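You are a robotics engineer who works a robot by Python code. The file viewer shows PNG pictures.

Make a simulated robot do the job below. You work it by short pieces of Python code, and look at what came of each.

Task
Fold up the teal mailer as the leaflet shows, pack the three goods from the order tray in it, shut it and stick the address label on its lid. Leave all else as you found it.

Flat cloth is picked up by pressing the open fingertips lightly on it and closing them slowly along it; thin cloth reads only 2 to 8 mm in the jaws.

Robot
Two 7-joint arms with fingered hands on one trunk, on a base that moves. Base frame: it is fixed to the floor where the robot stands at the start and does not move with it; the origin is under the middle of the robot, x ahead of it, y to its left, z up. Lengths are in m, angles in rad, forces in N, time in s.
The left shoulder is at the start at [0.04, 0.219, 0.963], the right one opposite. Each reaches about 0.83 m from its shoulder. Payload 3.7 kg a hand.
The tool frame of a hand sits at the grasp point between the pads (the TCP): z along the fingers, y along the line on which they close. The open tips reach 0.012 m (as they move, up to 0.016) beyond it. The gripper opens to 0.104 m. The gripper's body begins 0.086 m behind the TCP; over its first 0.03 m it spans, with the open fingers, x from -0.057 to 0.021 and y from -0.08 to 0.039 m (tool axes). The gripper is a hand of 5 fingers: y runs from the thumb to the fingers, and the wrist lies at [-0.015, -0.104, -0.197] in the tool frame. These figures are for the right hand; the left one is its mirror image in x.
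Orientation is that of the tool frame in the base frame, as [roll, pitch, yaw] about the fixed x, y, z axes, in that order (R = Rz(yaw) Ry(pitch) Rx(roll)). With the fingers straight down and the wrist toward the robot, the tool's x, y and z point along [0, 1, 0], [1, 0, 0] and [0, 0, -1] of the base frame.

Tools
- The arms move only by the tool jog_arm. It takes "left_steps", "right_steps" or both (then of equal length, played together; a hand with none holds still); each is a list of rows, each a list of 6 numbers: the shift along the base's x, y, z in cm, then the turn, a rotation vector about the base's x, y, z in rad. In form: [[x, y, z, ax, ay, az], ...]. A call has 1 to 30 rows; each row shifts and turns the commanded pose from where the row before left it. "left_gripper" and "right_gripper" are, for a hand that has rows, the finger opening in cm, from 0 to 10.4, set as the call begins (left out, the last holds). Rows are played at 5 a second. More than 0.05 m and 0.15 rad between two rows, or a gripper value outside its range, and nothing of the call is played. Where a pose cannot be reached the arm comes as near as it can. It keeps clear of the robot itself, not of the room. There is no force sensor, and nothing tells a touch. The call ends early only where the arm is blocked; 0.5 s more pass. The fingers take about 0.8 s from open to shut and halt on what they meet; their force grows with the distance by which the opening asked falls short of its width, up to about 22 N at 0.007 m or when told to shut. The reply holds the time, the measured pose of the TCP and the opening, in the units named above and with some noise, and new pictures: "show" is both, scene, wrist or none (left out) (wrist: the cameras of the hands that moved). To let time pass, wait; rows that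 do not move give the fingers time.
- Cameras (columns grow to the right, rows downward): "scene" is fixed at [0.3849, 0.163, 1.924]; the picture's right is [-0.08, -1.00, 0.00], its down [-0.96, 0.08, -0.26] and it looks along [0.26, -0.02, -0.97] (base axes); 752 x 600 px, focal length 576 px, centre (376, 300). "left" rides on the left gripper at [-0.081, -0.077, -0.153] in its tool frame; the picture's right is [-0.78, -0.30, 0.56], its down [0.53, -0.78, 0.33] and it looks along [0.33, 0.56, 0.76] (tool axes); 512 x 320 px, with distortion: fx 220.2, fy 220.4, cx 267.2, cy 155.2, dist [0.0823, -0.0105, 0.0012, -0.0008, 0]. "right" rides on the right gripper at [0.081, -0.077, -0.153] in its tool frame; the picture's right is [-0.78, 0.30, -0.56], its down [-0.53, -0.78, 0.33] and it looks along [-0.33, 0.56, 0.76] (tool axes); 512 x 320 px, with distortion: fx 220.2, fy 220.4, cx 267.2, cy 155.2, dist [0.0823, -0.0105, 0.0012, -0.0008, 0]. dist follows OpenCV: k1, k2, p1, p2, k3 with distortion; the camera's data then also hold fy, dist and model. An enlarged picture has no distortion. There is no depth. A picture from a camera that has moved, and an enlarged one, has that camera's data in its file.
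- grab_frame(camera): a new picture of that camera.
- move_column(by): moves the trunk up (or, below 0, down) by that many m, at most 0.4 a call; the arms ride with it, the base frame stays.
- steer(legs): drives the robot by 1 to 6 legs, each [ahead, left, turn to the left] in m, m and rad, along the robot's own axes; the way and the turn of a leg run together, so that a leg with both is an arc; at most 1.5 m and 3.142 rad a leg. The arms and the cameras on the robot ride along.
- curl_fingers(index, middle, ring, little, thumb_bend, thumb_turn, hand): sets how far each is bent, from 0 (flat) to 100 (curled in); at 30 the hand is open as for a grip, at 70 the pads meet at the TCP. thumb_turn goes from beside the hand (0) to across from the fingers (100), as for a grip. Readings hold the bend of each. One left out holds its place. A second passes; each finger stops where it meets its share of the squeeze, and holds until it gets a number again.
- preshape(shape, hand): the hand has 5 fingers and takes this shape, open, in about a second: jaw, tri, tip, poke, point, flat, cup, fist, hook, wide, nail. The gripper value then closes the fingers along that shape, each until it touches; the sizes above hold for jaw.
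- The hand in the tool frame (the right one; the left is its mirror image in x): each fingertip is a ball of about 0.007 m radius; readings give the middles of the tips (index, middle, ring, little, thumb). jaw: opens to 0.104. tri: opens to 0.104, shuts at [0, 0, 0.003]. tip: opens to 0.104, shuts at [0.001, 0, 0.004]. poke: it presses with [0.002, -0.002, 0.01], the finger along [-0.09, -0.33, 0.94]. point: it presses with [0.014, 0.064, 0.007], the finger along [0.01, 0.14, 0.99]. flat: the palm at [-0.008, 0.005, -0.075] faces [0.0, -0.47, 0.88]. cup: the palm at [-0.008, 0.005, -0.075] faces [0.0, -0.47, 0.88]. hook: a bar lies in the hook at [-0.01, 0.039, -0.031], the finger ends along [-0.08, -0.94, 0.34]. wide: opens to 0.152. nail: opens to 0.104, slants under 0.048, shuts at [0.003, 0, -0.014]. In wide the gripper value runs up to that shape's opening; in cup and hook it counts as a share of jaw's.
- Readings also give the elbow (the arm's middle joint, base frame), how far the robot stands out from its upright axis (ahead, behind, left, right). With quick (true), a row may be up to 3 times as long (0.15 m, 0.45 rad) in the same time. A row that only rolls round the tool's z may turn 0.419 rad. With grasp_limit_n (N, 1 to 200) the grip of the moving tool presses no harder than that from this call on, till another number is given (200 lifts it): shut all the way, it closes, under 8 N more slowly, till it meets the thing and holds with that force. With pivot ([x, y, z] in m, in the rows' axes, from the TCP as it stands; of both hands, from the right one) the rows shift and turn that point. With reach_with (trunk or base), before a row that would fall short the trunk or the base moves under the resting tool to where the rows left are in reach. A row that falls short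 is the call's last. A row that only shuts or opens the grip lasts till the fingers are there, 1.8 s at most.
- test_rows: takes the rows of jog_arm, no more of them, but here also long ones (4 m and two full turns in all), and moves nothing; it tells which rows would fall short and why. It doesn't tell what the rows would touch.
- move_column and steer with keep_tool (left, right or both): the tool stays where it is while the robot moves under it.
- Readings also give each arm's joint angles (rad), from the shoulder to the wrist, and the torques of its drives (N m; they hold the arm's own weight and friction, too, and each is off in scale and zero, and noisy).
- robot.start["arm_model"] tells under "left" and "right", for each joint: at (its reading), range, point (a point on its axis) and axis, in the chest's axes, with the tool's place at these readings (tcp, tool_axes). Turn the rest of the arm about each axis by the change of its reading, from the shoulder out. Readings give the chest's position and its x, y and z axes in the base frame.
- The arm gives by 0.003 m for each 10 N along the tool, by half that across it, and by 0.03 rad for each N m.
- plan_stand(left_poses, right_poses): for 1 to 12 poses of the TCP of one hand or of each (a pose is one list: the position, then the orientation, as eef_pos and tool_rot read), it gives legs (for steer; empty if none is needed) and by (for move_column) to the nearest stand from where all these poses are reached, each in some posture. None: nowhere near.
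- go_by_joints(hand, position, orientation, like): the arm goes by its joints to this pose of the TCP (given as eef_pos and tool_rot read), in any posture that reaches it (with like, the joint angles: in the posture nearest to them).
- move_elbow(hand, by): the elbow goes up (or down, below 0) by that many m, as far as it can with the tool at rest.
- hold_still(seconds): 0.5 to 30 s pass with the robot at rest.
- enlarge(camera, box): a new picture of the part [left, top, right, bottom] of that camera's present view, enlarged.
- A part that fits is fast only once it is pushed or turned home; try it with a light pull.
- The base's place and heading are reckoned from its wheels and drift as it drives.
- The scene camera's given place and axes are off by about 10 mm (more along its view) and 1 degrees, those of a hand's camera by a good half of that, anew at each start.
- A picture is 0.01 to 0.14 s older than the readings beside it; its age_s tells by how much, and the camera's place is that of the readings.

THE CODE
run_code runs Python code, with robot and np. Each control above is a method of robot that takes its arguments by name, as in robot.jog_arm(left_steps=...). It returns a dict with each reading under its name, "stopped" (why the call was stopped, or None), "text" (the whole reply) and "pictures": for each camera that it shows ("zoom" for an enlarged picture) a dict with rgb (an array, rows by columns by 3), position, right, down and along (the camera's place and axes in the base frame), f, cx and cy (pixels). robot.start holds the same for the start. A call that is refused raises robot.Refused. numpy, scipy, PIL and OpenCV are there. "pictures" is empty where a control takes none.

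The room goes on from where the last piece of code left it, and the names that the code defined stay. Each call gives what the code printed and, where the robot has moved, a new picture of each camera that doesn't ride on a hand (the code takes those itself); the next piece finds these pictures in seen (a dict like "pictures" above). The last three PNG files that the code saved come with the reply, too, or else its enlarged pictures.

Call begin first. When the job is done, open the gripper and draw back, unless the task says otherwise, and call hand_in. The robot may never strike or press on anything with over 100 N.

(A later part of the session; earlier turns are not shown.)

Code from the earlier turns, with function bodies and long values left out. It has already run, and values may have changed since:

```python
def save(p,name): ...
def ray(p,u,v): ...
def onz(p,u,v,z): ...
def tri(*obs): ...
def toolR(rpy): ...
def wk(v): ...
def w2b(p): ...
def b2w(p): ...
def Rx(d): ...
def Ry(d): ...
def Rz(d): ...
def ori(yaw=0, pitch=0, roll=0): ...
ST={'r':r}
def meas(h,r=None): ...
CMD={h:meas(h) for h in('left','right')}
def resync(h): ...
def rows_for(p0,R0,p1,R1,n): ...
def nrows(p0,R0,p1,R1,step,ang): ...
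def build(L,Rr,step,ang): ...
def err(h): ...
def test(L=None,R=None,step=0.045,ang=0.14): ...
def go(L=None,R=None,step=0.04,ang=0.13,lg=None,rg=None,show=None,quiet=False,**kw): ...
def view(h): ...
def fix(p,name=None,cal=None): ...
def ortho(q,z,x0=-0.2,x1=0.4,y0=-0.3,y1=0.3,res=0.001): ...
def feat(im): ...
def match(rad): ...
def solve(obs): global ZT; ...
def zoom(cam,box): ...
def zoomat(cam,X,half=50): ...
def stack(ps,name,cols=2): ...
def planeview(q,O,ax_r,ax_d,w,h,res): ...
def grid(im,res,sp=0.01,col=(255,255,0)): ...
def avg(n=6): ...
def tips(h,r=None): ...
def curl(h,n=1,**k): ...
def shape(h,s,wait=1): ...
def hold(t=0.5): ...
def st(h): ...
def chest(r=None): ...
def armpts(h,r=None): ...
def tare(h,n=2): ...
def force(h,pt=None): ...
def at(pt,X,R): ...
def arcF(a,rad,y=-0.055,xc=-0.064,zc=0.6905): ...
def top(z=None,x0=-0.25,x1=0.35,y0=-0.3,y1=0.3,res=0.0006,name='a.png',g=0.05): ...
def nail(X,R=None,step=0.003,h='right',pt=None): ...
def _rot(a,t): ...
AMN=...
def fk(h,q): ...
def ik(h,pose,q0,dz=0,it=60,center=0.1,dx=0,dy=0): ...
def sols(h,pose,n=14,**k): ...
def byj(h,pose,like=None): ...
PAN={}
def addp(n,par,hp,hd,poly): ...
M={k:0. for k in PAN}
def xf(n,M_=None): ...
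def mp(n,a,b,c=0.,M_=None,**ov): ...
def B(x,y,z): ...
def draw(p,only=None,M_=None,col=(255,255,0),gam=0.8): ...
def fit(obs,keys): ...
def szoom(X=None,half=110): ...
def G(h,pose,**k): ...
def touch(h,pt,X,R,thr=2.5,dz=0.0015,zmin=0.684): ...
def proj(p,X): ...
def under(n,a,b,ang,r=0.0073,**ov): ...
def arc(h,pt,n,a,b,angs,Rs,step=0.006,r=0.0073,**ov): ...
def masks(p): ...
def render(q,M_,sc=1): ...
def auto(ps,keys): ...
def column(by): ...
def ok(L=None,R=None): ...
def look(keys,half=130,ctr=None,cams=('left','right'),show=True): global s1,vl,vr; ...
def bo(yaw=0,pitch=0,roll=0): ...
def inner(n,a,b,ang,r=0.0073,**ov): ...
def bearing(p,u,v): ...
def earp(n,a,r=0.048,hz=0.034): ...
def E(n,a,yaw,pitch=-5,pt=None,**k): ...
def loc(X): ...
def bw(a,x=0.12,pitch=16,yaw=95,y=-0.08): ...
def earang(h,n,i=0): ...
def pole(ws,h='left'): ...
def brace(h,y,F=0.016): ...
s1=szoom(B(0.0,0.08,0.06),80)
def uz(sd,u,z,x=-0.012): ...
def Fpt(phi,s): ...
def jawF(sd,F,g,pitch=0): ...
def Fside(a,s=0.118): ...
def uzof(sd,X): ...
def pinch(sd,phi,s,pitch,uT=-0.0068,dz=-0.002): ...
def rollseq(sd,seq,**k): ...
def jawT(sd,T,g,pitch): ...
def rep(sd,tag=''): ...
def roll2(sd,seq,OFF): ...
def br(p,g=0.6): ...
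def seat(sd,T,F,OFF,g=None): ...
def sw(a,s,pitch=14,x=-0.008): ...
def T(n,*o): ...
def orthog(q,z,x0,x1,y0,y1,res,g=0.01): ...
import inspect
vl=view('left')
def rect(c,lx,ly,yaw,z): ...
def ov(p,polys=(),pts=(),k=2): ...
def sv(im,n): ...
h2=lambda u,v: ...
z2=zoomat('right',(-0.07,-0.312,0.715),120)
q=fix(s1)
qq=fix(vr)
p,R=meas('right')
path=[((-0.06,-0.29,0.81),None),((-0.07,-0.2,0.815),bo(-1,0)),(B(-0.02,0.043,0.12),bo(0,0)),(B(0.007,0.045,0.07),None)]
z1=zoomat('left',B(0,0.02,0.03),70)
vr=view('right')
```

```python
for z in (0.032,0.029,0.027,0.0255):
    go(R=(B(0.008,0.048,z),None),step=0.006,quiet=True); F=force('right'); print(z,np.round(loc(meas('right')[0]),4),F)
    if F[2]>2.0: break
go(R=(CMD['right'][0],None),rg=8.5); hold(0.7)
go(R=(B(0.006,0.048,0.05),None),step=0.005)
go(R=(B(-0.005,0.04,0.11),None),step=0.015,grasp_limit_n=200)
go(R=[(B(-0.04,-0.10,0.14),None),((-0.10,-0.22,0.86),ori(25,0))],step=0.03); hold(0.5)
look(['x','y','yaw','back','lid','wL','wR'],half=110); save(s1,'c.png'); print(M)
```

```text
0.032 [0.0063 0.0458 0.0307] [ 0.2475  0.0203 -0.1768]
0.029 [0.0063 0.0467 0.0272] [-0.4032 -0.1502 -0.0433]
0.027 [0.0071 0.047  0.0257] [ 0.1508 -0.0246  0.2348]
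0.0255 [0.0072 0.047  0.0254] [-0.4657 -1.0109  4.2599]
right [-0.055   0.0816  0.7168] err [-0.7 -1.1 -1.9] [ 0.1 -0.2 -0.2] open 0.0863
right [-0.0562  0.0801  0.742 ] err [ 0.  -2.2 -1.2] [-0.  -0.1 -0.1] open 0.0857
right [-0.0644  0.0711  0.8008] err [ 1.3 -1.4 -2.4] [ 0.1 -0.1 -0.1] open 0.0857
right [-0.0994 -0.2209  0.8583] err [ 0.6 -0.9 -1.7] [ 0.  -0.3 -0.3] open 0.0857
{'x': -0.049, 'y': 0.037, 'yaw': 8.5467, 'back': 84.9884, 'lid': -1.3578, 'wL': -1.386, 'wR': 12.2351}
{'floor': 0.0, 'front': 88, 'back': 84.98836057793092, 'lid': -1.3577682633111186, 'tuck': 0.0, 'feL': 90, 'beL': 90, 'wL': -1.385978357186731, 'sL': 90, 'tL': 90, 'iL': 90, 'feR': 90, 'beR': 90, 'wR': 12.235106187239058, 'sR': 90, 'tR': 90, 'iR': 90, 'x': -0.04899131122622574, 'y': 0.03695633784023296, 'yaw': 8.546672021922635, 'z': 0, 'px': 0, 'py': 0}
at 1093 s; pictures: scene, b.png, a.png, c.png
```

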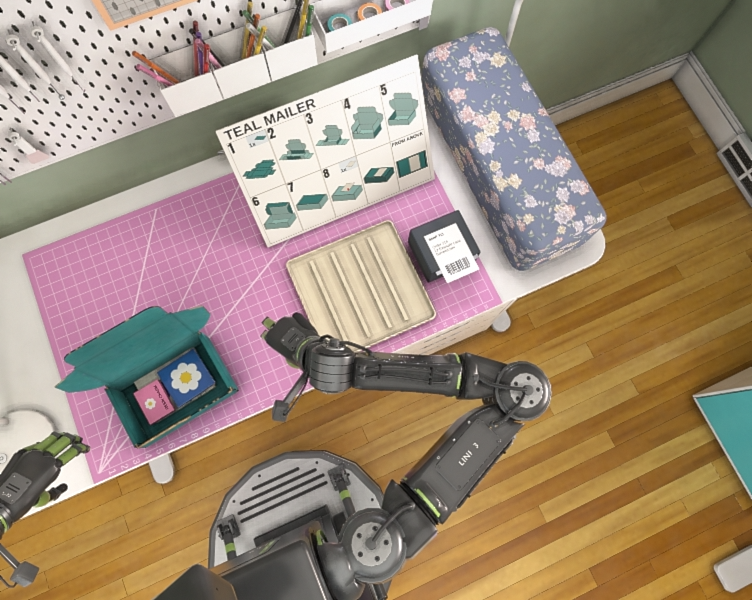

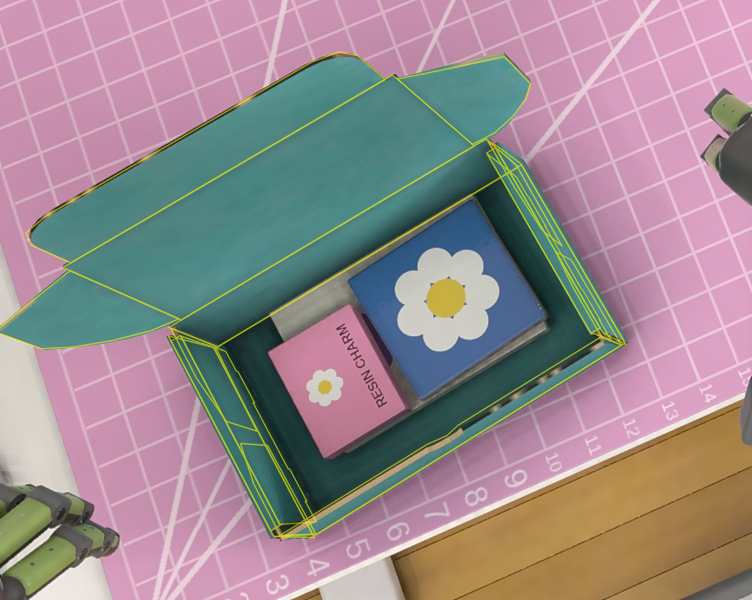

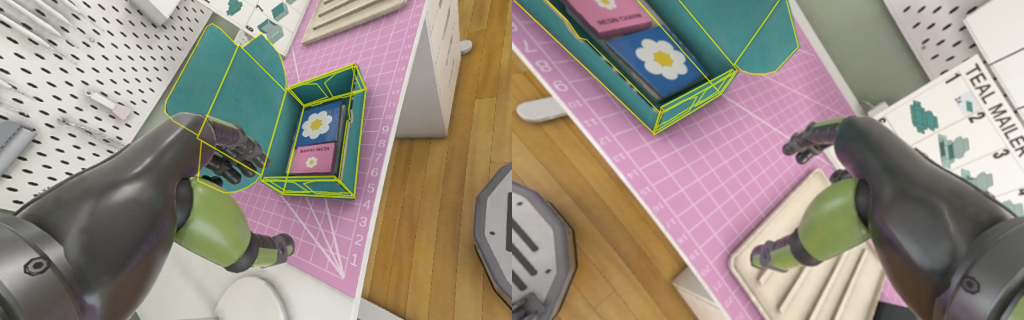

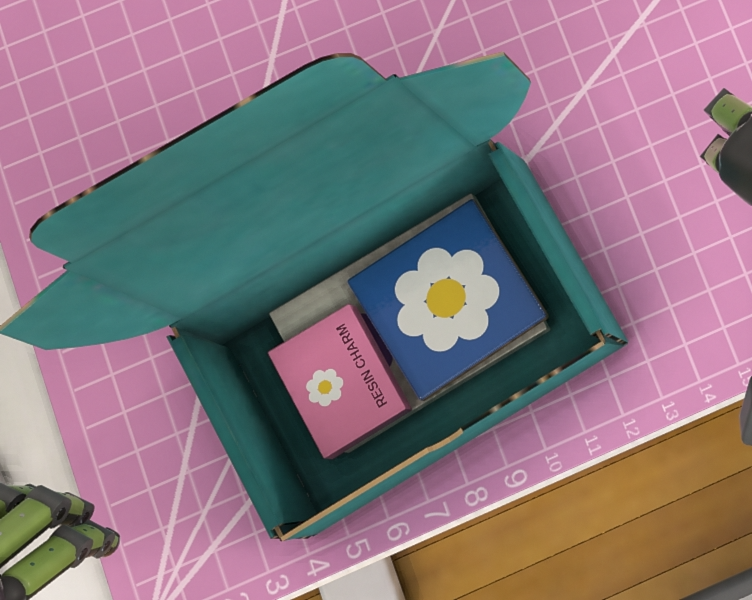

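```python
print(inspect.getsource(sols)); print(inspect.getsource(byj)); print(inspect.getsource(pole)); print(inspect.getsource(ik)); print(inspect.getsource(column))
def lidfr():
    H=mp('lid',0.13,0); u=mp('lid',0.26,0)-H; u/=np.linalg.norm(u); Y=B(0,1,0)-B(0,0,0); N=np.cross(Y,u); return H,u,Y,N
def wfr(s,th):
    H,u,Y,N=lidfr(); t=np.radians(th); Ys=s*Y
    return Ys*np.cos(t)-N*np.sin(t), N*np.cos(t)+Ys*np.sin(t)
def wpose(s,th,psi,beta=20,a=0.08,w=0.036,off=0.0,pt=(0,0,0.0035)):
    H,u,Y,N=lidfr(); d,n=wfr(s,th); X=H+u*a+s*Y*0.0965+d*w+n*off
    d2,n2=wfr(s,psi); b=np.radians(beta); z=-d2*np.cos(b)-u*np.sin(b); R=np.column_stack([np.cross(n2,z),n2,z])
    return X-R@np.array(pt),R
print(lidfr())
for k in PAN if 'PAN' in globals() else []: pass
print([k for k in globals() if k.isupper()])
print(ST['r']['left_joint angles'] if 'left_joint angles' in ST['r'] else ST['r'].keys())
```

```text
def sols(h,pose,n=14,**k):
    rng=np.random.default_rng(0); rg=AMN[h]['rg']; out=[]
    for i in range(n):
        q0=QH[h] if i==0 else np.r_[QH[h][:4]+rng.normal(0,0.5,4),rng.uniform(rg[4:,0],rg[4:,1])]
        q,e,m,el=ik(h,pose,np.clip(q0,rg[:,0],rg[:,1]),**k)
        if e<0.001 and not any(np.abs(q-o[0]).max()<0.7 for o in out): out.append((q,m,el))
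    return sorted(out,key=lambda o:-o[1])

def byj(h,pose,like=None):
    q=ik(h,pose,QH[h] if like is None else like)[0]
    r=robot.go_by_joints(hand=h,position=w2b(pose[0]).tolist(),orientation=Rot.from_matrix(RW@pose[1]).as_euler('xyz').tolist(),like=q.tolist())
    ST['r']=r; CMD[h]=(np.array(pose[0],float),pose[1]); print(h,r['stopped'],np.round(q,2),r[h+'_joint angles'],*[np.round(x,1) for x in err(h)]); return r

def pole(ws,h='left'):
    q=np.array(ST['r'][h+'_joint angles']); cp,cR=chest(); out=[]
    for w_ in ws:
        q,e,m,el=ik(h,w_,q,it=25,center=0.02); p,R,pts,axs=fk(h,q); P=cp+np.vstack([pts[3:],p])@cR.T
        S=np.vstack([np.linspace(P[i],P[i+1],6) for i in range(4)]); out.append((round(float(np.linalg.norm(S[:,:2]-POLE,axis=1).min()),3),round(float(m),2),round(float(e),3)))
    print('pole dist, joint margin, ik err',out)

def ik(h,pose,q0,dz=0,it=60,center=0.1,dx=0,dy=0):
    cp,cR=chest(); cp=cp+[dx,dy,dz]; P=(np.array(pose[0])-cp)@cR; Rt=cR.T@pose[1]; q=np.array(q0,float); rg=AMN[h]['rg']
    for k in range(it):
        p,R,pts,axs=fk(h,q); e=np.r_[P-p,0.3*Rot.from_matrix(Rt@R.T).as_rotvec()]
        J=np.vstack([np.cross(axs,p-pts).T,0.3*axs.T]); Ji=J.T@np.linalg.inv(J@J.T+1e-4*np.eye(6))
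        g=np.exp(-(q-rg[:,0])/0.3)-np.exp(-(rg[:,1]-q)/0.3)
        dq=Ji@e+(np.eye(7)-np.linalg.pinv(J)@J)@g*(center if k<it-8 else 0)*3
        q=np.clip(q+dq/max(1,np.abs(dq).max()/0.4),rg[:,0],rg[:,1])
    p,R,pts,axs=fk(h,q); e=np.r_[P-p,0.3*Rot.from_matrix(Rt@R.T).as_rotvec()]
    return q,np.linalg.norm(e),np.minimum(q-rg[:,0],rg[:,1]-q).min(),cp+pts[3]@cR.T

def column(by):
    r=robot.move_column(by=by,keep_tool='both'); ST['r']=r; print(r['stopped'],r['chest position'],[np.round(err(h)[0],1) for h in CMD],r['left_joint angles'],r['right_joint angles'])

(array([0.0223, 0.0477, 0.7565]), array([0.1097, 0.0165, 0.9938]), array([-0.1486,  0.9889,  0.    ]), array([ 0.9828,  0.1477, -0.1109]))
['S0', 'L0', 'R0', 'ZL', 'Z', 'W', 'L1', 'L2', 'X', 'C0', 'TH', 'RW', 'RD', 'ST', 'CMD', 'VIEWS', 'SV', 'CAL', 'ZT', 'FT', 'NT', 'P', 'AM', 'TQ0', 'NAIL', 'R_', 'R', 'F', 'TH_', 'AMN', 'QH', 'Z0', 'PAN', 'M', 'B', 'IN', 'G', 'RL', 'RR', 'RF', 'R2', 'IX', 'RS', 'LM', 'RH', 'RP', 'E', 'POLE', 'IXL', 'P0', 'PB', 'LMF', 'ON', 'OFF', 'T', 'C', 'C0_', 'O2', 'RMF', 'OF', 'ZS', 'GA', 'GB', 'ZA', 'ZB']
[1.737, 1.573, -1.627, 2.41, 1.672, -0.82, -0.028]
at 1093 s; pictures: none, as the robot has not moved
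```

```python
print(PAN['wR'] if 'wR' in PAN else PAN); print(PAN['tuck']); print(AMN['left']['rg'].T, AMN['right']['rg'].T); print(chest()[0])
seq=[(5,5),(20,35),(40,52),(60,55),(80,55),(110,55)]
for beta in (0,20,35):
  for h,s in(('left',1),('right',-1)):
    q=np.array(ST['r'][h+'_joint angles']); out=[]
    for th,ps in seq:
        ps_=wpose(s,th,ps,beta); q,e,m,el=ik(h,ps_,q); out.append((round(float(e),3),round(float(m),2)))
        if (th,ps) in (seq[0],seq[-1]): print('   ',np.round(q,2),np.round(el,2))
    print(beta,h,out)
  pole([wpose(1,th,ps,beta) for th,ps in seq])
```

```text
{'par': 'lid', 'hp': array([ 0.    , -0.0965,  0.    ]), 'hd': array([-1.,  0.,  0.]), 'poly': array([[ 0.133 , -0.0965,  0.    ],
       [ 0.138 , -0.112 ,  0.    ],
       [ 0.152 , -0.128 ,  0.    ],
       [ 0.17  , -0.142 ,  0.    ],
       [ 0.188 , -0.1505,  0.    ],
       [ 0.234 , -0.1505,  0.    ],
       [ 0.253 , -0.0965,  0.    ]])}
{'par': 'lid', 'hp': array([0.26, 0.  , 0.  ]), 'hd': array([ 0., -1.,  0.]), 'poly': array([[ 0.26 , -0.092,  0.   ],
       [ 0.298, -0.092,  0.   ],
       [ 0.311, -0.087,  0.   ],
       [ 0.316, -0.074,  0.   ],
       [ 0.316,  0.074,  0.   ],
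       [ 0.311,  0.087,  0.   ],
       [ 0.298,  0.092,  0.   ],
       [ 0.26 ,  0.092,  0.   ]])}
[[-1.1519 -0.4014 -2.5656  0.0349 -2.8623 -2.0071 -3.002 ]
 [ 2.9671  2.5656  2.5656  2.5133  2.8623  2.0071  3.002 ]] [[-1.1519 -0.4014 -2.5656  0.0349 -2.8623 -2.0071 -3.002 ]
 [ 2.9671  2.5656  2.5656  2.5133  2.8623  2.0071  3.002 ]]
[-0.4887 -0.013   1.0307]
    [ 0.03  0.86 -0.2   1.89  1.96 -0.35  0.55] [-0.42  0.44  0.82]
    [ 0.03  0.43 -0.65  2.3   2.32  1.17 -0.55] [-0.42  0.33  0.74]
0 left [(0.0, 0.62), (0.0, 0.27), (0.0, 0.19), (0.0, 0.18), (0.0, 0.18), (0.0, 0.21)]
    [ 0.49  0.62 -0.57  1.6   1.95 -0.57  0.49] [-0.31 -0.41  0.81]
    [ 0.1   0.18 -0.65  2.13 -0.64 -0.88  2.3 ] [-0.4  -0.28  0.72]
0 right [(0.0, 0.91), (0.0, 0.49), (0.0, 0.38), (0.0, 0.36), (0.0, 0.36), (0.0, 0.38)]
pole dist, joint margin, ik err [(0.138, 0.14, 0.0), (0.195, 0.26, 0.0), (0.209, 0.19, 0.0), (0.221, 0.18, 0.0), (0.233, 0.18, 0.0), (0.25, 0.21, 0.0)]
    [ 1.54  1.32 -1.98  1.99  2.07  0.05  0.76] [-0.35  0.51  1.02]
    [ 0.08  0.15 -0.45  2.4   2.61  1.42 -1.25] [-0.4   0.24  0.72]
20 left [(0.0, 0.52), (0.049, 0.0), (0.001, 0.0), (0.0, 0.08), (0.0, 0.09), (0.0, 0.12)]
    [ 0.89  0.84 -1.04  1.69  1.72 -0.48  0.83] [-0.27 -0.46  0.9 ]
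    [ 0.37  0.24 -0.75  2.21 -0.32 -1.4   2.05] [-0.32 -0.3   0.75]
20 right [(0.0, 0.82), (0.0, 0.41), (0.0, 0.3), (0.0, 0.28), (0.0, 0.28), (0.0, 0.31)]
pole dist, joint margin, ik err [(0.136, 0.52, 0.0), (0.2, 0.0, 0.031), (0.212, 0.0, 0.078), (0.215, 0.0, 0.031), (0.233, 0.01, 0.0), (0.25, 0.09, 0.0)]
    [ 1.21  1.31 -1.43  2.04  1.17 -0.42  1.52] [-0.35  0.51  1.  ]
    [ 0.25  0.03 -0.41  2.37 -0.48 -1.75  1.59] [-0.35  0.21  0.73]
35 left [(0.0, 0.48), (0.0, 0.17), (0.0, 0.11), (0.0, 0.11), (0.0, 0.11), (0.0, 0.15)]
    [ 1.08  0.84 -1.15  1.74  1.43 -0.66  1.06] [-0.25 -0.46  0.93]
    [ 0.68  0.3  -0.89  2.17 -0.05 -1.74  2.06] [-0.25 -0.31  0.8 ]
35 right [(0.0, 0.77), (0.0, 0.42), (0.0, 0.34), (0.0, 0.32), (0.0, 0.29), (0.0, 0.27)]
pole dist, joint margin, ik err [(0.139, 0.48, 0.0), (0.196, 0.17, 0.0), (0.209, 0.11, 0.0), (0.221, 0.11, 0.0), (0.233, 0.11, 0.0), (0.25, 0.08, 0.0)]
at 1093 s; pictures: none, as the robot has not moved
```

```python
M0=dict(M)
for dz,dM in((0.1,{}),(0.16,{}),(0.0,dict(x=0.0,y=-0.014,yaw=0)),(0.08,dict(x=0.0,y=-0.014,yaw=0))):
  M.update(M0); M.update(dM)
  for beta in (25,35,45):
    for h,s in(('left',1),('right',-1)):
        q=np.array(ST['r'][h+'_joint angles']); out=[]; qs=[]
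        for th,ps in seq:
            q,e,m,el=ik(h,wpose(s,th,ps,beta),q,dz=dz); out.append(round(float(m),2) if e<0.002 else None); qs.append(round(float(q[5]),2))
        print(dz,bool(dM),beta,h,out,'q6',qs,np.round(el,2))
M.update(M0)
```

```text
0.1 False 25 left [0.68, 0.02, 0.1, 0.22, 0.26, 0.31] q6 [0.07, 0.96, 1.28, 1.23, 1.24, 1.25] [-0.44  0.28  0.82]
0.1 False 25 right [0.97, 0.58, 0.48, 0.46, 0.46, 0.48] q6 [-0.44, -0.76, -1.07, -1.14, -1.16, -1.19] [-0.37 -0.3   0.83]
0.1 False 35 left [0.62, 0.32, 0.27, 0.26, 0.27, 0.3] q6 [-0.26, -1.05, -1.4, -1.44, -1.46, -1.47] [-0.41  0.27  0.82]
0.1 False 35 right [0.91, 0.56, 0.48, 0.46, 0.46, 0.48] q6 [-0.48, -0.95, -1.31, -1.38, -1.39, -1.41] [-0.33 -0.3   0.84]
0.1 False 45 left [0.57, 0.32, 0.29, 0.29, 0.29, 0.32] q6 [-0.47, -1.22, -1.65, -1.67, -1.65, -1.65] [-0.38  0.24  0.82]
0.1 False 45 right [0.87, 0.57, 0.51, 0.42, 0.4, 0.38] q6 [-0.63, -1.11, -1.5, -1.59, -1.61, -1.62] [-0.29 -0.3   0.87]
0.16 False 25 left [0.84, 0.51, 0.45, 0.44, 0.44, 0.47] q6 [0.12, -0.64, -0.93, -1.02, -1.04, -1.07] [-0.46  0.28  0.88]
0.16 False 25 right [1.02, 0.73, 0.63, 0.61, 0.61, 0.63] q6 [-0.48, -0.6, -0.87, -0.95, -0.97, -1.0] [-0.39 -0.3   0.88]
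0.16 False 35 left [0.76, 0.46, 0.41, 0.41, 0.41, 0.44] q6 [-0.2, -0.89, -1.2, -1.26, -1.28, -1.3] [-0.43  0.28  0.88]
0.16 False 35 right [1.05, 0.69, 0.61, 0.59, 0.59, 0.61] q6 [-0.39, -0.8, -1.12, -1.19, -1.21, -1.23] [-0.36 -0.3   0.9 ]
0.16 False 45 left [0.69, 0.45, 0.41, 0.41, 0.41, 0.45] q6 [-0.37, -1.1, -1.45, -1.48, -1.49, -1.5] [-0.4   0.27  0.88]
0.16 False 45 right [0.99, 0.68, 0.62, 0.6, 0.58, 0.56] q6 [-0.51, -1.0, -1.34, -1.41, -1.42, -1.44] [-0.32 -0.3   0.91]
0.0 True 25 left [0.83, 0.44, 0.35, 0.33, 0.33, 0.36] q6 [-0.33, -0.97, -1.4, -1.47, -1.49, -1.51] [-0.3   0.27  0.76]
0.0 True 25 right [0.85, 0.46, 0.36, 0.35, 0.34, 0.37] q6 [-0.47, -0.98, -1.39, -1.47, -1.49, -1.5] [-0.3  -0.3   0.76]
0.0 True 35 left [0.81, 0.46, 0.38, 0.33, 0.3, 0.28] q6 [-0.48, -1.09, -1.57, -1.68, -1.71, -1.73] [-0.26  0.29  0.79]
0.0 True 35 right [0.82, 0.47, 0.4, 0.34, 0.31, 0.29] q6 [-0.62, -1.11, -1.56, -1.67, -1.7, -1.72] [-0.26 -0.32  0.8 ]
0.0 True 45 left [0.79, 0.5, 0.4, 0.31, 0.28, 0.26] q6 [-0.67, -1.21, -1.61, -1.7, -1.72, -1.74] [-0.18  0.36  0.95]
0.0 True 45 right [0.81, 0.52, 0.4, 0.32, 0.29, 0.27] q6 [-0.79, -1.23, -1.61, -1.69, -1.71, -1.73] [-0.18 -0.38  0.95]
0.08 True 25 left [0.96, 0.57, 0.48, 0.46, 0.46, 0.49] q6 [-0.33, -0.82, -1.15, -1.22, -1.24, -1.26] [-0.35  0.28  0.82]
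0.08 True 25 right [0.98, 0.58, 0.49, 0.47, 0.47, 0.5] q6 [-0.4, -0.81, -1.14, -1.21, -1.23, -1.26] [-0.35 -0.31  0.82]
0.08 True 35 left [0.91, 0.56, 0.48, 0.47, 0.47, 0.5] q6 [-0.34, -0.98, -1.38, -1.44, -1.46, -1.48] [-0.32  0.28  0.83]
0.08 True 35 right [0.93, 0.57, 0.5, 0.48, 0.48, 0.51] q6 [-0.47, -0.98, -1.37, -1.44, -1.46, -1.47] [-0.32 -0.31  0.83]
0.08 True 45 left [0.87, 0.58, 0.47, 0.37, 0.34, 0.32] q6 [-0.53, -1.12, -1.54, -1.64, -1.67, -1.68] [-0.26  0.3   0.87]
0.08 True 45 right [0.89, 0.59, 0.47, 0.38, 0.35, 0.33] q6 [-0.64, -1.14, -1.53, -1.63, -1.66, -1.68] [-0.26 -0.33  0.87]
at 1093 s; pictures: none, as the robot has not moved
```

```python
column(0.14)
shape('left','tri',0); shape('right','tri',1)
BETA=38
pL=wpose(1,M['wL'],22,BETA,a=0.17,w=0.045); pR=wpose(-1,M['wR'],28,BETA,a=0.17,w=0.045)
print(pL[0],pR[0])
mL=((-0.07,0.20,0.93),pL[1]); mR=((-0.03,-0.16,0.93),pR[1])
pole([(np.array(mL[0]),mL[1]),pL])
ok(L=[mL,pL],R=[mR,pR])
go(L=[mL,pL],R=[mR,pR],lg=4.0,rg=4.0,step=0.03); hold(0.5)
print(ST['r']['left_joint angles'],ST['r']['right_joint angles'])
look(['x','y','yaw','lid','wL','wR'],half=130,ctr=B(0.05,0,0.12))
```

```text
None [0.141, 0.357, 1.167] [array([1.1, 1.8, 0.8]), array([-0.2,  0.1, -2.8])] [1.501, 1.497, -1.969, 2.33, 1.18, -0.419, 0.068] [1.073, 1.222, -1.477, 2.295, 0.712, -0.925, 0.855]
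left tri [31.0, 30.0, 94.0, 93.0, 33.0, 98.0] [[-0.0087, 0.0568, 0.0032], [0.009, 0.0595, 0.0042], [0.0247, -0.0065, -0.0529], [0.0354, -0.0098, -0.0561], [-0.0001, -0.0594, 0.0015]]
right tri [30.0, 30.0, 95.0, 97.0, 30.0, 97.0] [[0.0087, 0.0595, 0.003], [-0.0092, 0.059, 0.0045], [-0.0241, -0.0068, -0.0558], [-0.0366, -0.0083, -0.0623], [0.0005, -0.059, 0.0021]]
[0.0198 0.193  0.9275] [ 0.0517 -0.0924  0.9288]
pole dist, joint margin, ik err [(0.201, 0.1, 0.0), (0.158, 0.39, 0.0)]
every row is in reach
left [0.0208 0.1969 0.9306] err [1.  4.  3.1] [-0.1 -0.2  0.2] open 0.0412
right [ 0.0514 -0.0901  0.926 ] err [-0.3  2.4 -2.8] [-0.2  0.1  0.1] open 0.0397
[1.309, 1.241, -1.681, 2.114, 0.421, -0.658, 2.347] [0.955, 0.805, -1.18, 1.939, 0.576, -0.857, 1.909]
{'x': -0.0489, 'y': 0.0365, 'yaw': 8.355, 'lid': -1.5259, 'wL': -1.1089, 'wR': 9.6538}
at 1104 s; pictures: scene, b.png, a.png
```

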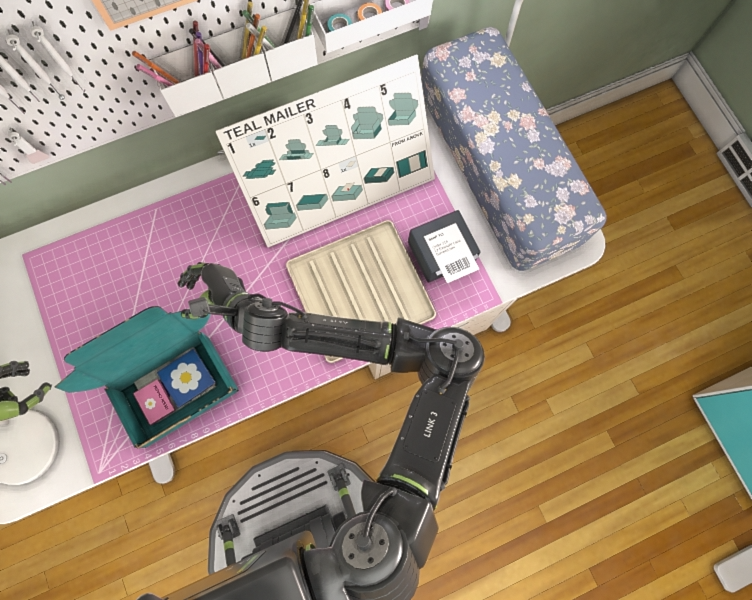

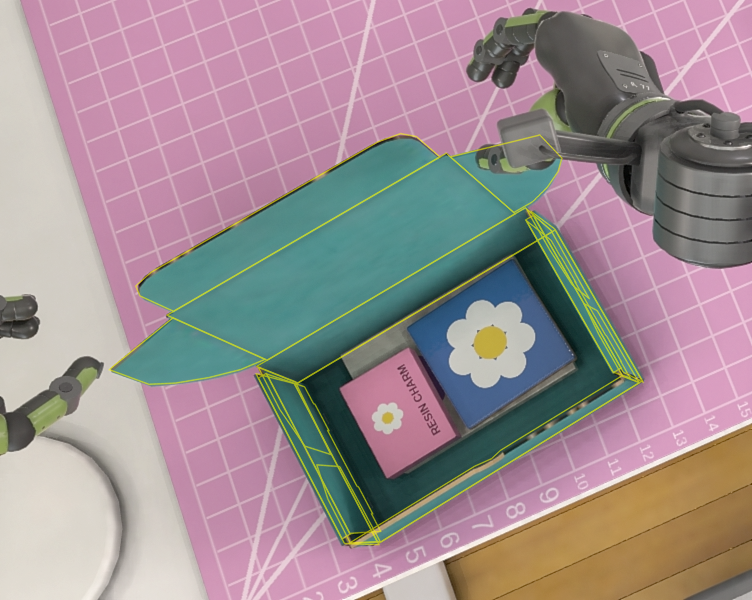

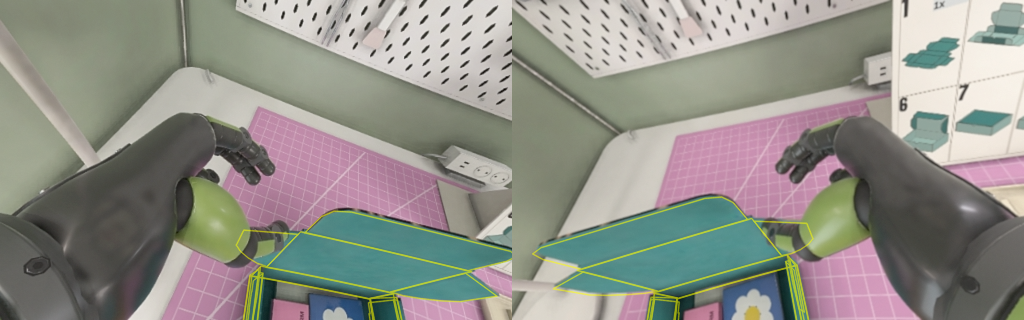

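```python
OL=np.array([-0.001,-0.003,-0.002]); OR=np.array([0.0,-0.001,0.003])
def WP(thL,thR,psL,psR,**k):
    l=wpose(1,thL,psL,BETA,**k); r=wpose(-1,thR,psR,BETA,**k); return (l[0]+OL,l[1]),(r[0]+OR,r[1])
l0,r0=WP(M['wL'],M['wR'],20,28,a=0.082,w=0.037)
seq=[(10,32),(20,42),(30,50),(45,55),(60,55),(80,55),(110,55)]
Ls=[WP(t,t,p,p)[0] for t,p in seq]; Rs=[WP(t,t,p,p)[1] for t,p in seq]
print(test(L=[l0]+Ls,R=[r0]+Rs)['text'][:400])
pole([l0]+Ls)
go(L=l0,R=r0,step=0.012); hold(0.5)
look([],half=130,ctr=B(0.05,0,0.12),show=False)
stack([draw(s1)],'b.png',1)
zl_=zoomat('left',l0[0],70); zr_=zoomat('right',r0[0],70); stack([draw(zl_),draw(zr_)],'a.png')
```

```text
every row is in reach
every row is in reach
left fingertips at the last pose, as now bent (base frame): [[0.55, 0.672, 0.843], [0.537, 0.673, 0.831], [0.48, 0.647, 0.861], [0.467, 0.647, 0.857], [0.536, 0.619, 0.842]]
right fingertips at the last pose, as now bent (base frame): [[0.647, 0.49, 0.845], [0.64, 0.479, 0.833], [0.587, 0.446, 0.863], [0.58, 0.435, 0.86], [0.594, 0.509, 0.843]]
pole dist, joint margin, ik err [(0.17, 0.47, 0.0), (0.192, 0.39, 0.0), (0.203, 0.37, 0.0), (0.207, 0.37, 0.0), (0.216, 0.36, 0.0), (0.225, 0.35, 0.0), (0.237, 0.36, 0.0), (0.254, 0.39, 0.0)]
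left [0.0122 0.1829 0.8389] err [1.4 3.  0.8] [0.  0.  0.3] open 0.0412
right [ 0.0428 -0.0875  0.8412] err [-1.4  0.2 -2.7] [-0.2  0.  -0.4] open 0.0397
at 1107 s; pictures: scene, b.png, a.png
```

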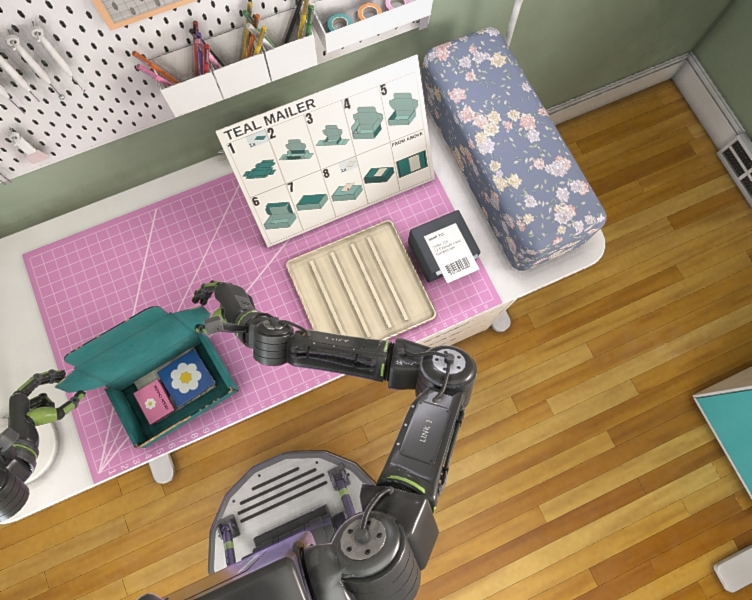

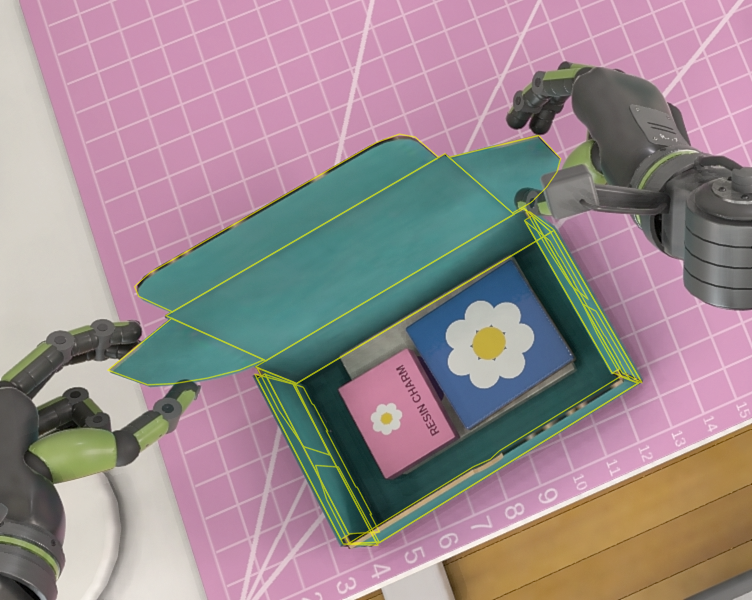

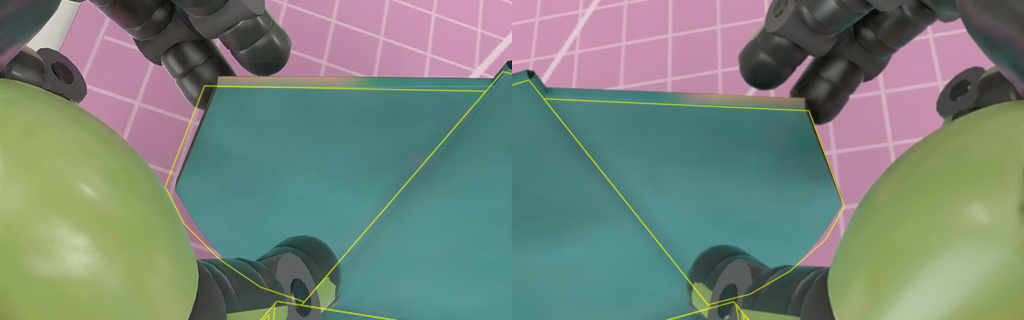

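```python
OL=np.array([-0.001,-0.005,-0.001])
l0,r0=WP(M['wL'],M['wR'],20,28,a=0.082,w=0.036)
go(L=l0,R=r0,quiet=True); tare('left'); tare('right')
for g in (2.5,1.2,0): go(L=l0,R=r0,lg=g,rg=g,quiet=True,grasp_limit_n=200)
hold(0.5); print(ST['r']['left_opening'],ST['r']['right_opening'],force('left'),force('right'))
for tl,tr,p in((10,15,34),(20,22,44),(30,30,52)):
    l,r=WP(tl,tr,p,p,a=0.082); go(L=l,R=r,step=0.004,ang=0.05,quiet=True); print(tl,ST['r']['left_opening'],ST['r']['right_opening'],force('left'),force('right'))
Mw=dict(M); M['wL']=30;M['wR']=30
look([],half=130,ctr=B(0.05,0,0.12),show=False)
stack([draw(s1)],'b.png',1)
zl_=zoomat('left',l[0],90); zr_=zoomat('right',r[0],90); stack([draw(zl_),draw(zr_)],'a.png')
```

```text
0.0003 0.0067 [-0.3315 -2.3288  1.5745] [-0.6031  1.6859  2.408 ]
10 0.0 0.0046 [ 2.1569 -2.9457 -1.452 ] [-0.0742  2.3415  0.2862]
20 0.0 0.0055 [ 1.9509 -0.5636 -3.0397] [ 0.7889  2.1929 -0.6183]
30 0.0 0.0059 [ 2.9234 -0.1963 -3.8731] [ 4.5664  2.6531 -2.4938]
at 1118 s; pictures: scene, b.png, a.png
```

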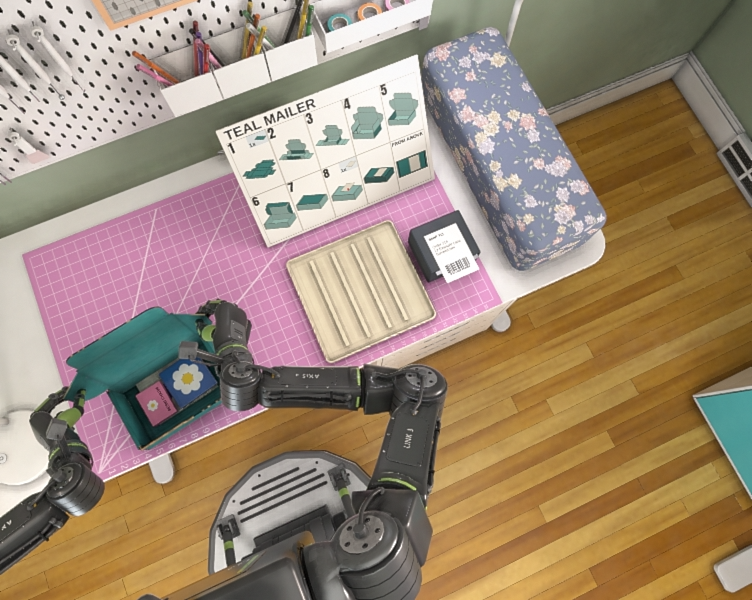

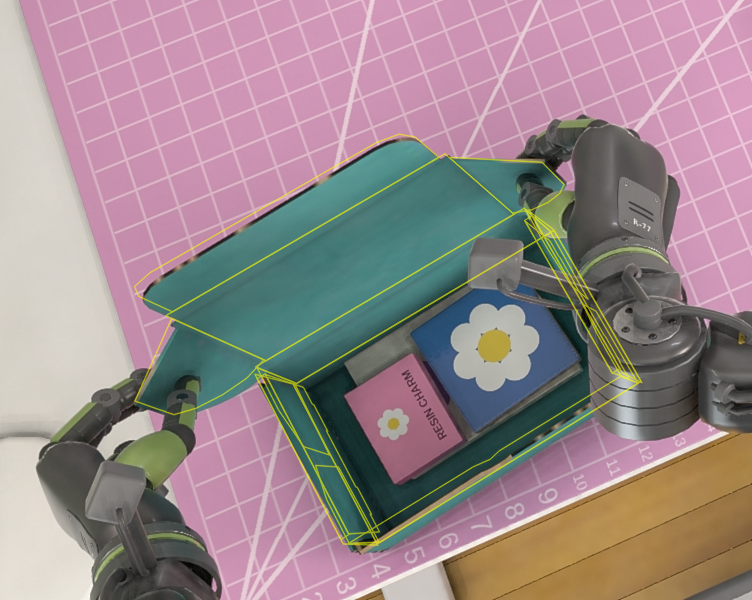

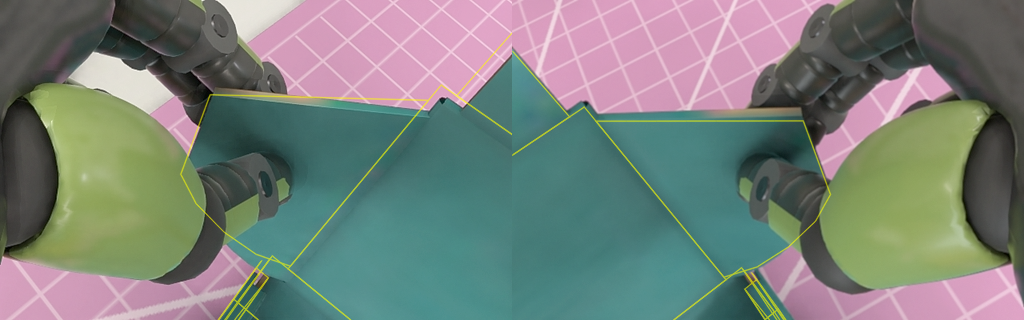

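```python
for t,p,lim in((40,55,200),(50,56,200),(60,57,14),(70,58,12),(80,58,10)):
    l,r=WP(t,t,p,p,a=0.082); go(L=l,R=r,step=0.003,ang=0.05,quiet=True,grasp_limit_n=lim); print(t,ST['r']['left_opening'],ST['r']['right_opening'],force('left'),force('right'))
M['wL']=80;M['wR']=80
look([],half=130,ctr=B(0.05,0,0.12),show=False)
stack([draw(s1)],'b.png',1)
zl_=zoomat('left',l[0],110); zr_=zoomat('right',r[0],110); stack([draw(zl_),draw(zr_)],'a.png')
```

```text
40 0.0004 0.0054 [ 3.1277  2.4568 -4.6994] [ 4.8123 -0.5796 -3.1758]
50 0.0004 0.0067 [ 3.7752  2.5917 -3.9788] [ 4.2682  0.289  -0.6424]
60 0.0 0.0057 [ 2.5966  4.1454 -4.1107] [ 3.5946 -1.3523 -0.4362]
70 0.0007 0.006 [ 4.2259  3.9258 -4.8299] [ 4.2898 -1.7981 -0.5298]
80 0.0008 0.0061 [ 3.9564  6.4428 -4.9585] [ 5.6563 -2.9179 -1.5641]
at 1123 s; pictures: scene, b.png, a.png
```

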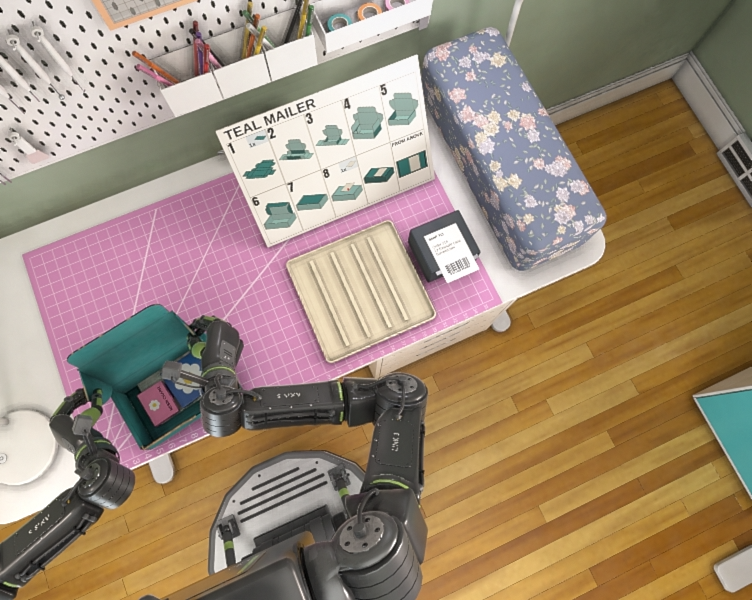

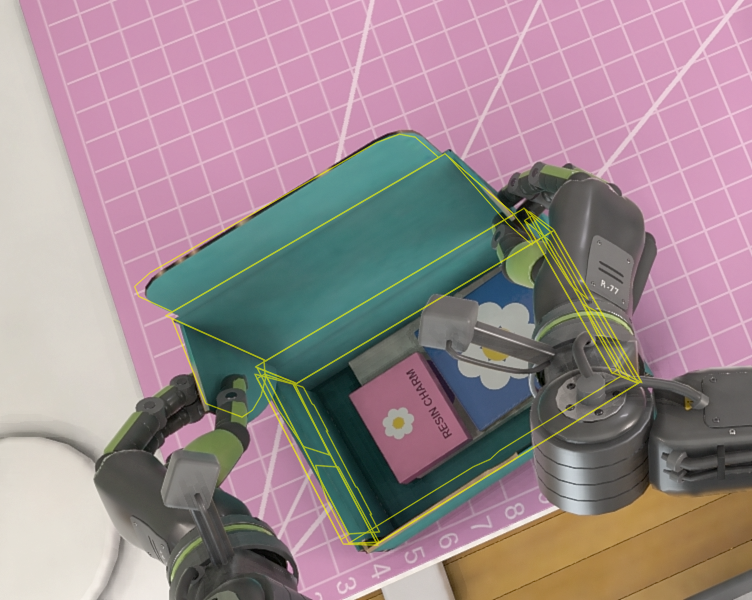

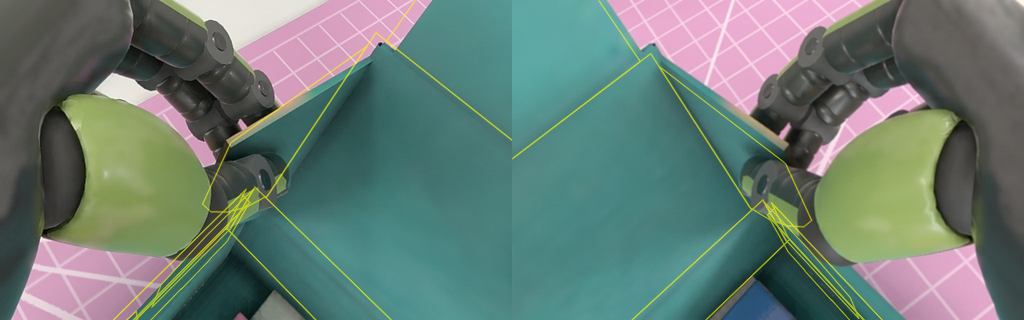

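```python
def WF(thL,thR,psi,g,w=0.033,a=0.088):
    l=wpose(1,thL,psi,BETA,a=a,w=w,off=0.0078,pt=(-0.0075,g/200+0.007,0.004)); r=wpose(-1,thR,psi,BETA,a=a,w=w,off=0.0078,pt=(0.0075,g/200+0.007,0.004))
    return (l[0]+OL,l[1]),(r[0]+OR,r[1])
l,r=WF(80,80,58,0); print(l[0]-CMD['left'][0],r[0]-CMD['right'][0])
for g,t in((0.7,81),(1.4,82),(2.1,84),(2.8,86),(3.5,89)):
    l,r=WF(t,t,58,g); go(L=l,R=r,lg=g,rg=g,step=0.005,quiet=True,grasp_limit_n=200)
l,r=WF(96,96,58,3.5); go(L=l,R=r,step=0.002); print(force('left'),force('right'))
M['wL']=96;M['wR']=96
look([],half=130,ctr=B(0.05,0,0.12),show=False)
stack([draw(s1)],'b.png',1)
zl_=zoomat('left',l[0],110); zr_=zoomat('right',r[0],110); sv(ov(zl_),'a.png'); sv(ov(zr_),'c.png')
```

```text
[-0.0041  0.0033  0.0008] [-0.003  -0.0044  0.0008]
left [-0.0333  0.1218  0.8465] err [0.3 2.9 1. ] [-0.1  0.1  0.3] open 0.0351
right [-0.008  -0.0461  0.8482] err [ 0.2 -2.5 -1.3] [-0.1  0.2 -0. ] open 0.037
[ 5.4021  3.9603 -5.1765] [ 5.617  -0.7098 -3.3638]
at 1129 s; pictures: scene, b.png, a.png, c.png
```

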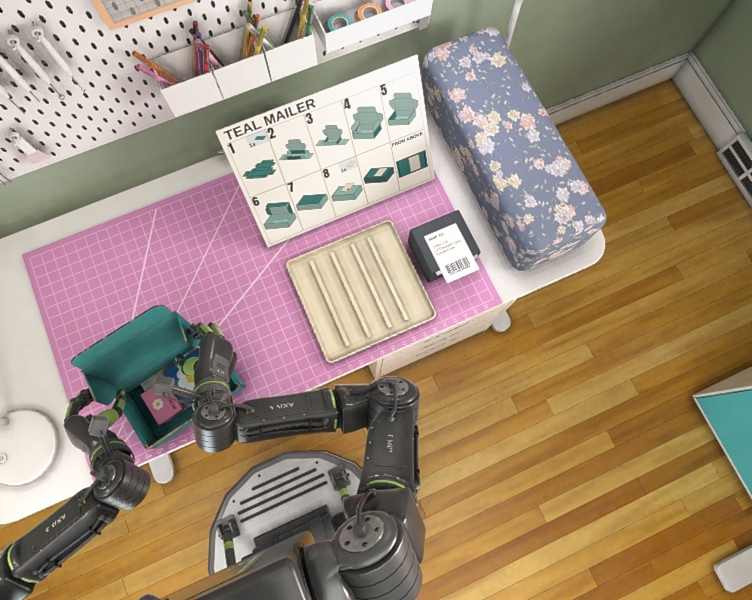

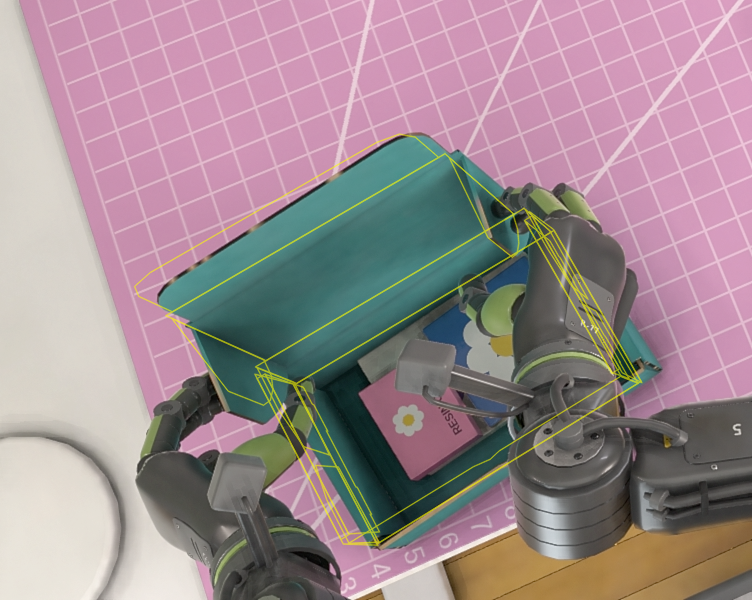

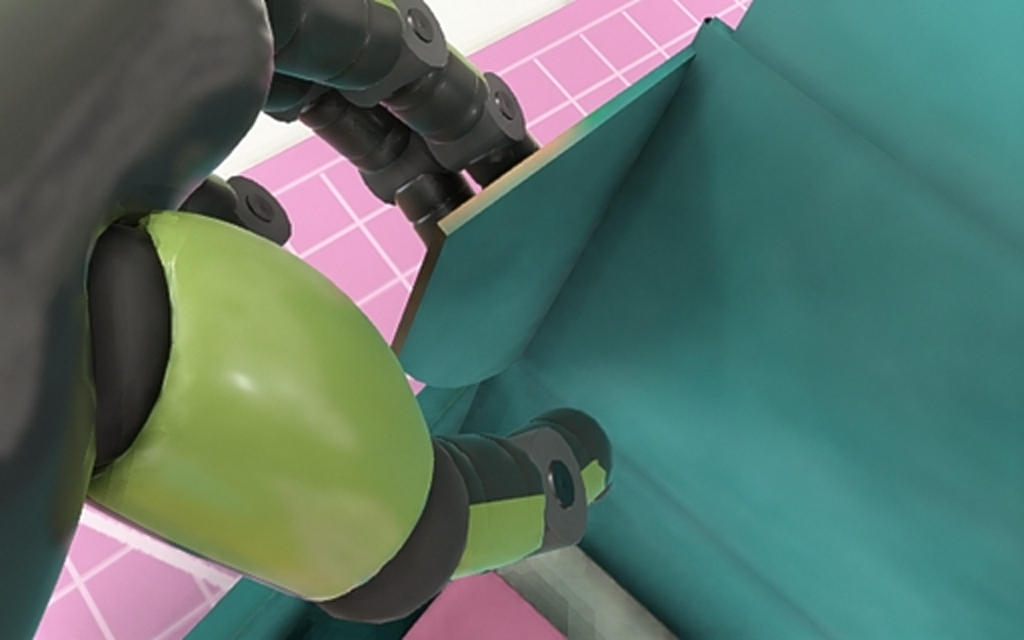

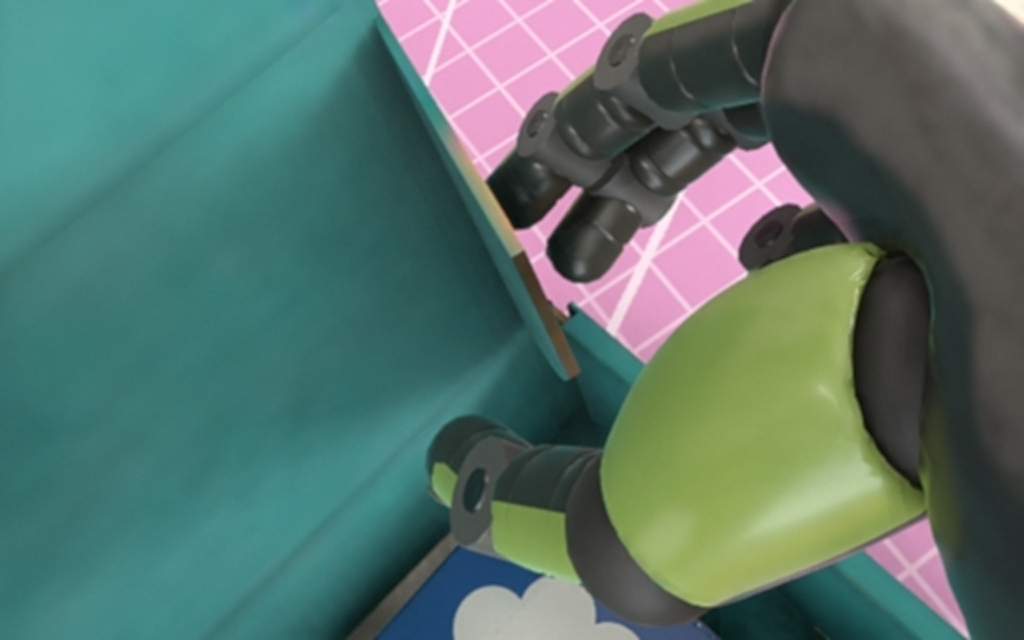

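```python
M['y']-=0.009; M['wL']=85; M['wR']=105
auto([s1,vl,vr],['x','y','yaw','lid'])
fit([(zl_,'wL',(0.234,0.1505),h2(442,230)),(zr_,'wR',(0.234,-0.1505),h2(518,254)),(zr_,'wR',(0.188,-0.1505),h2(572,376))],['wL','wR'])
stack([draw(s1)],'b.png',1); stack([draw(zl_),draw(zr_)],'a.png')
```

```text
{'x': -0.0533, 'y': 0.0243, 'yaw': 11.0917, 'lid': -1.2888}
{'wL': 80.6593, 'wR': 105.9077} res mm [-3.1  2.6  0.6  1.3  0.5  0.5]
at 1129 s; pictures: b.png, a.png
```

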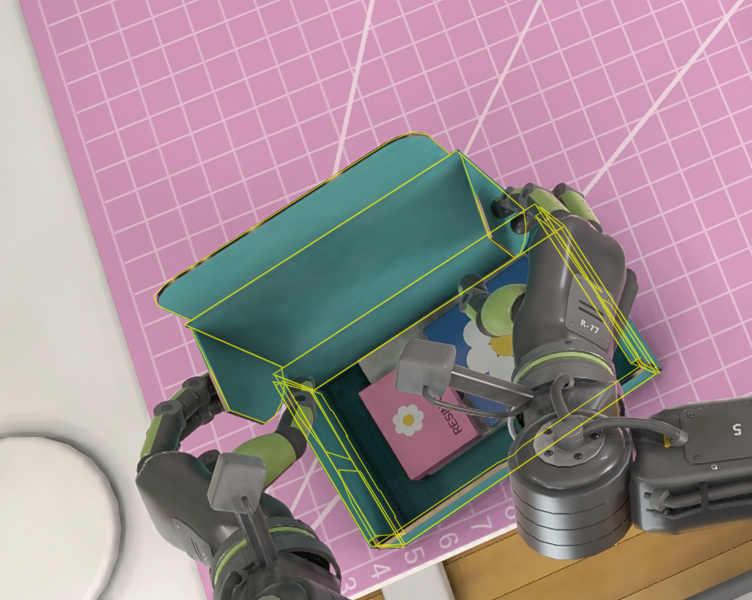

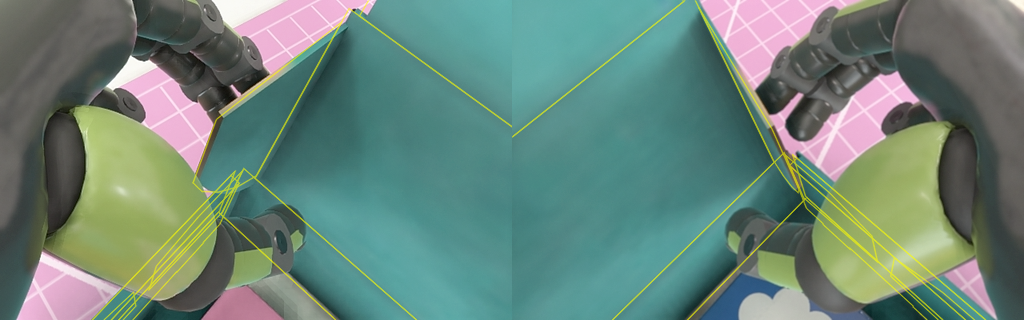

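```python
def wloc(s,X,th=None):
    H,u,Y,N=lidfr(); d,n=wfr(s,M['wL' if s>0 else 'wR'] if th is None else th); v=X-(H+s*Y*0.0965); return np.round([v@u,v@d,v@n],4)
hold(0.5)
for h,s in(('left',1),('right',-1)):
    print(h,[wloc(s,t).tolist() for t in tips(h)[[0,1,4]]], ST['r'][h+'_fingertips'][:2], force(h))
```

```text
left [[0.0896, 0.0228, 0.0077], [0.0768, 0.033, 0.0119], [0.0833, 0.0504, -0.035]] [[-0.0086, 0.0255, 0.0045], [0.0082, 0.025, 0.0038]] [ 5.3699  4.005  -5.5503]
right [[0.0903, 0.028, 0.0088], [0.0764, 0.0373, 0.0152], [0.0854, 0.0703, -0.0232]] [[0.0086, 0.0274, 0.0048], [-0.0092, 0.0254, 0.0047]] [ 5.6539 -0.8205 -2.9821]
at 1129 s; pictures: scene
```

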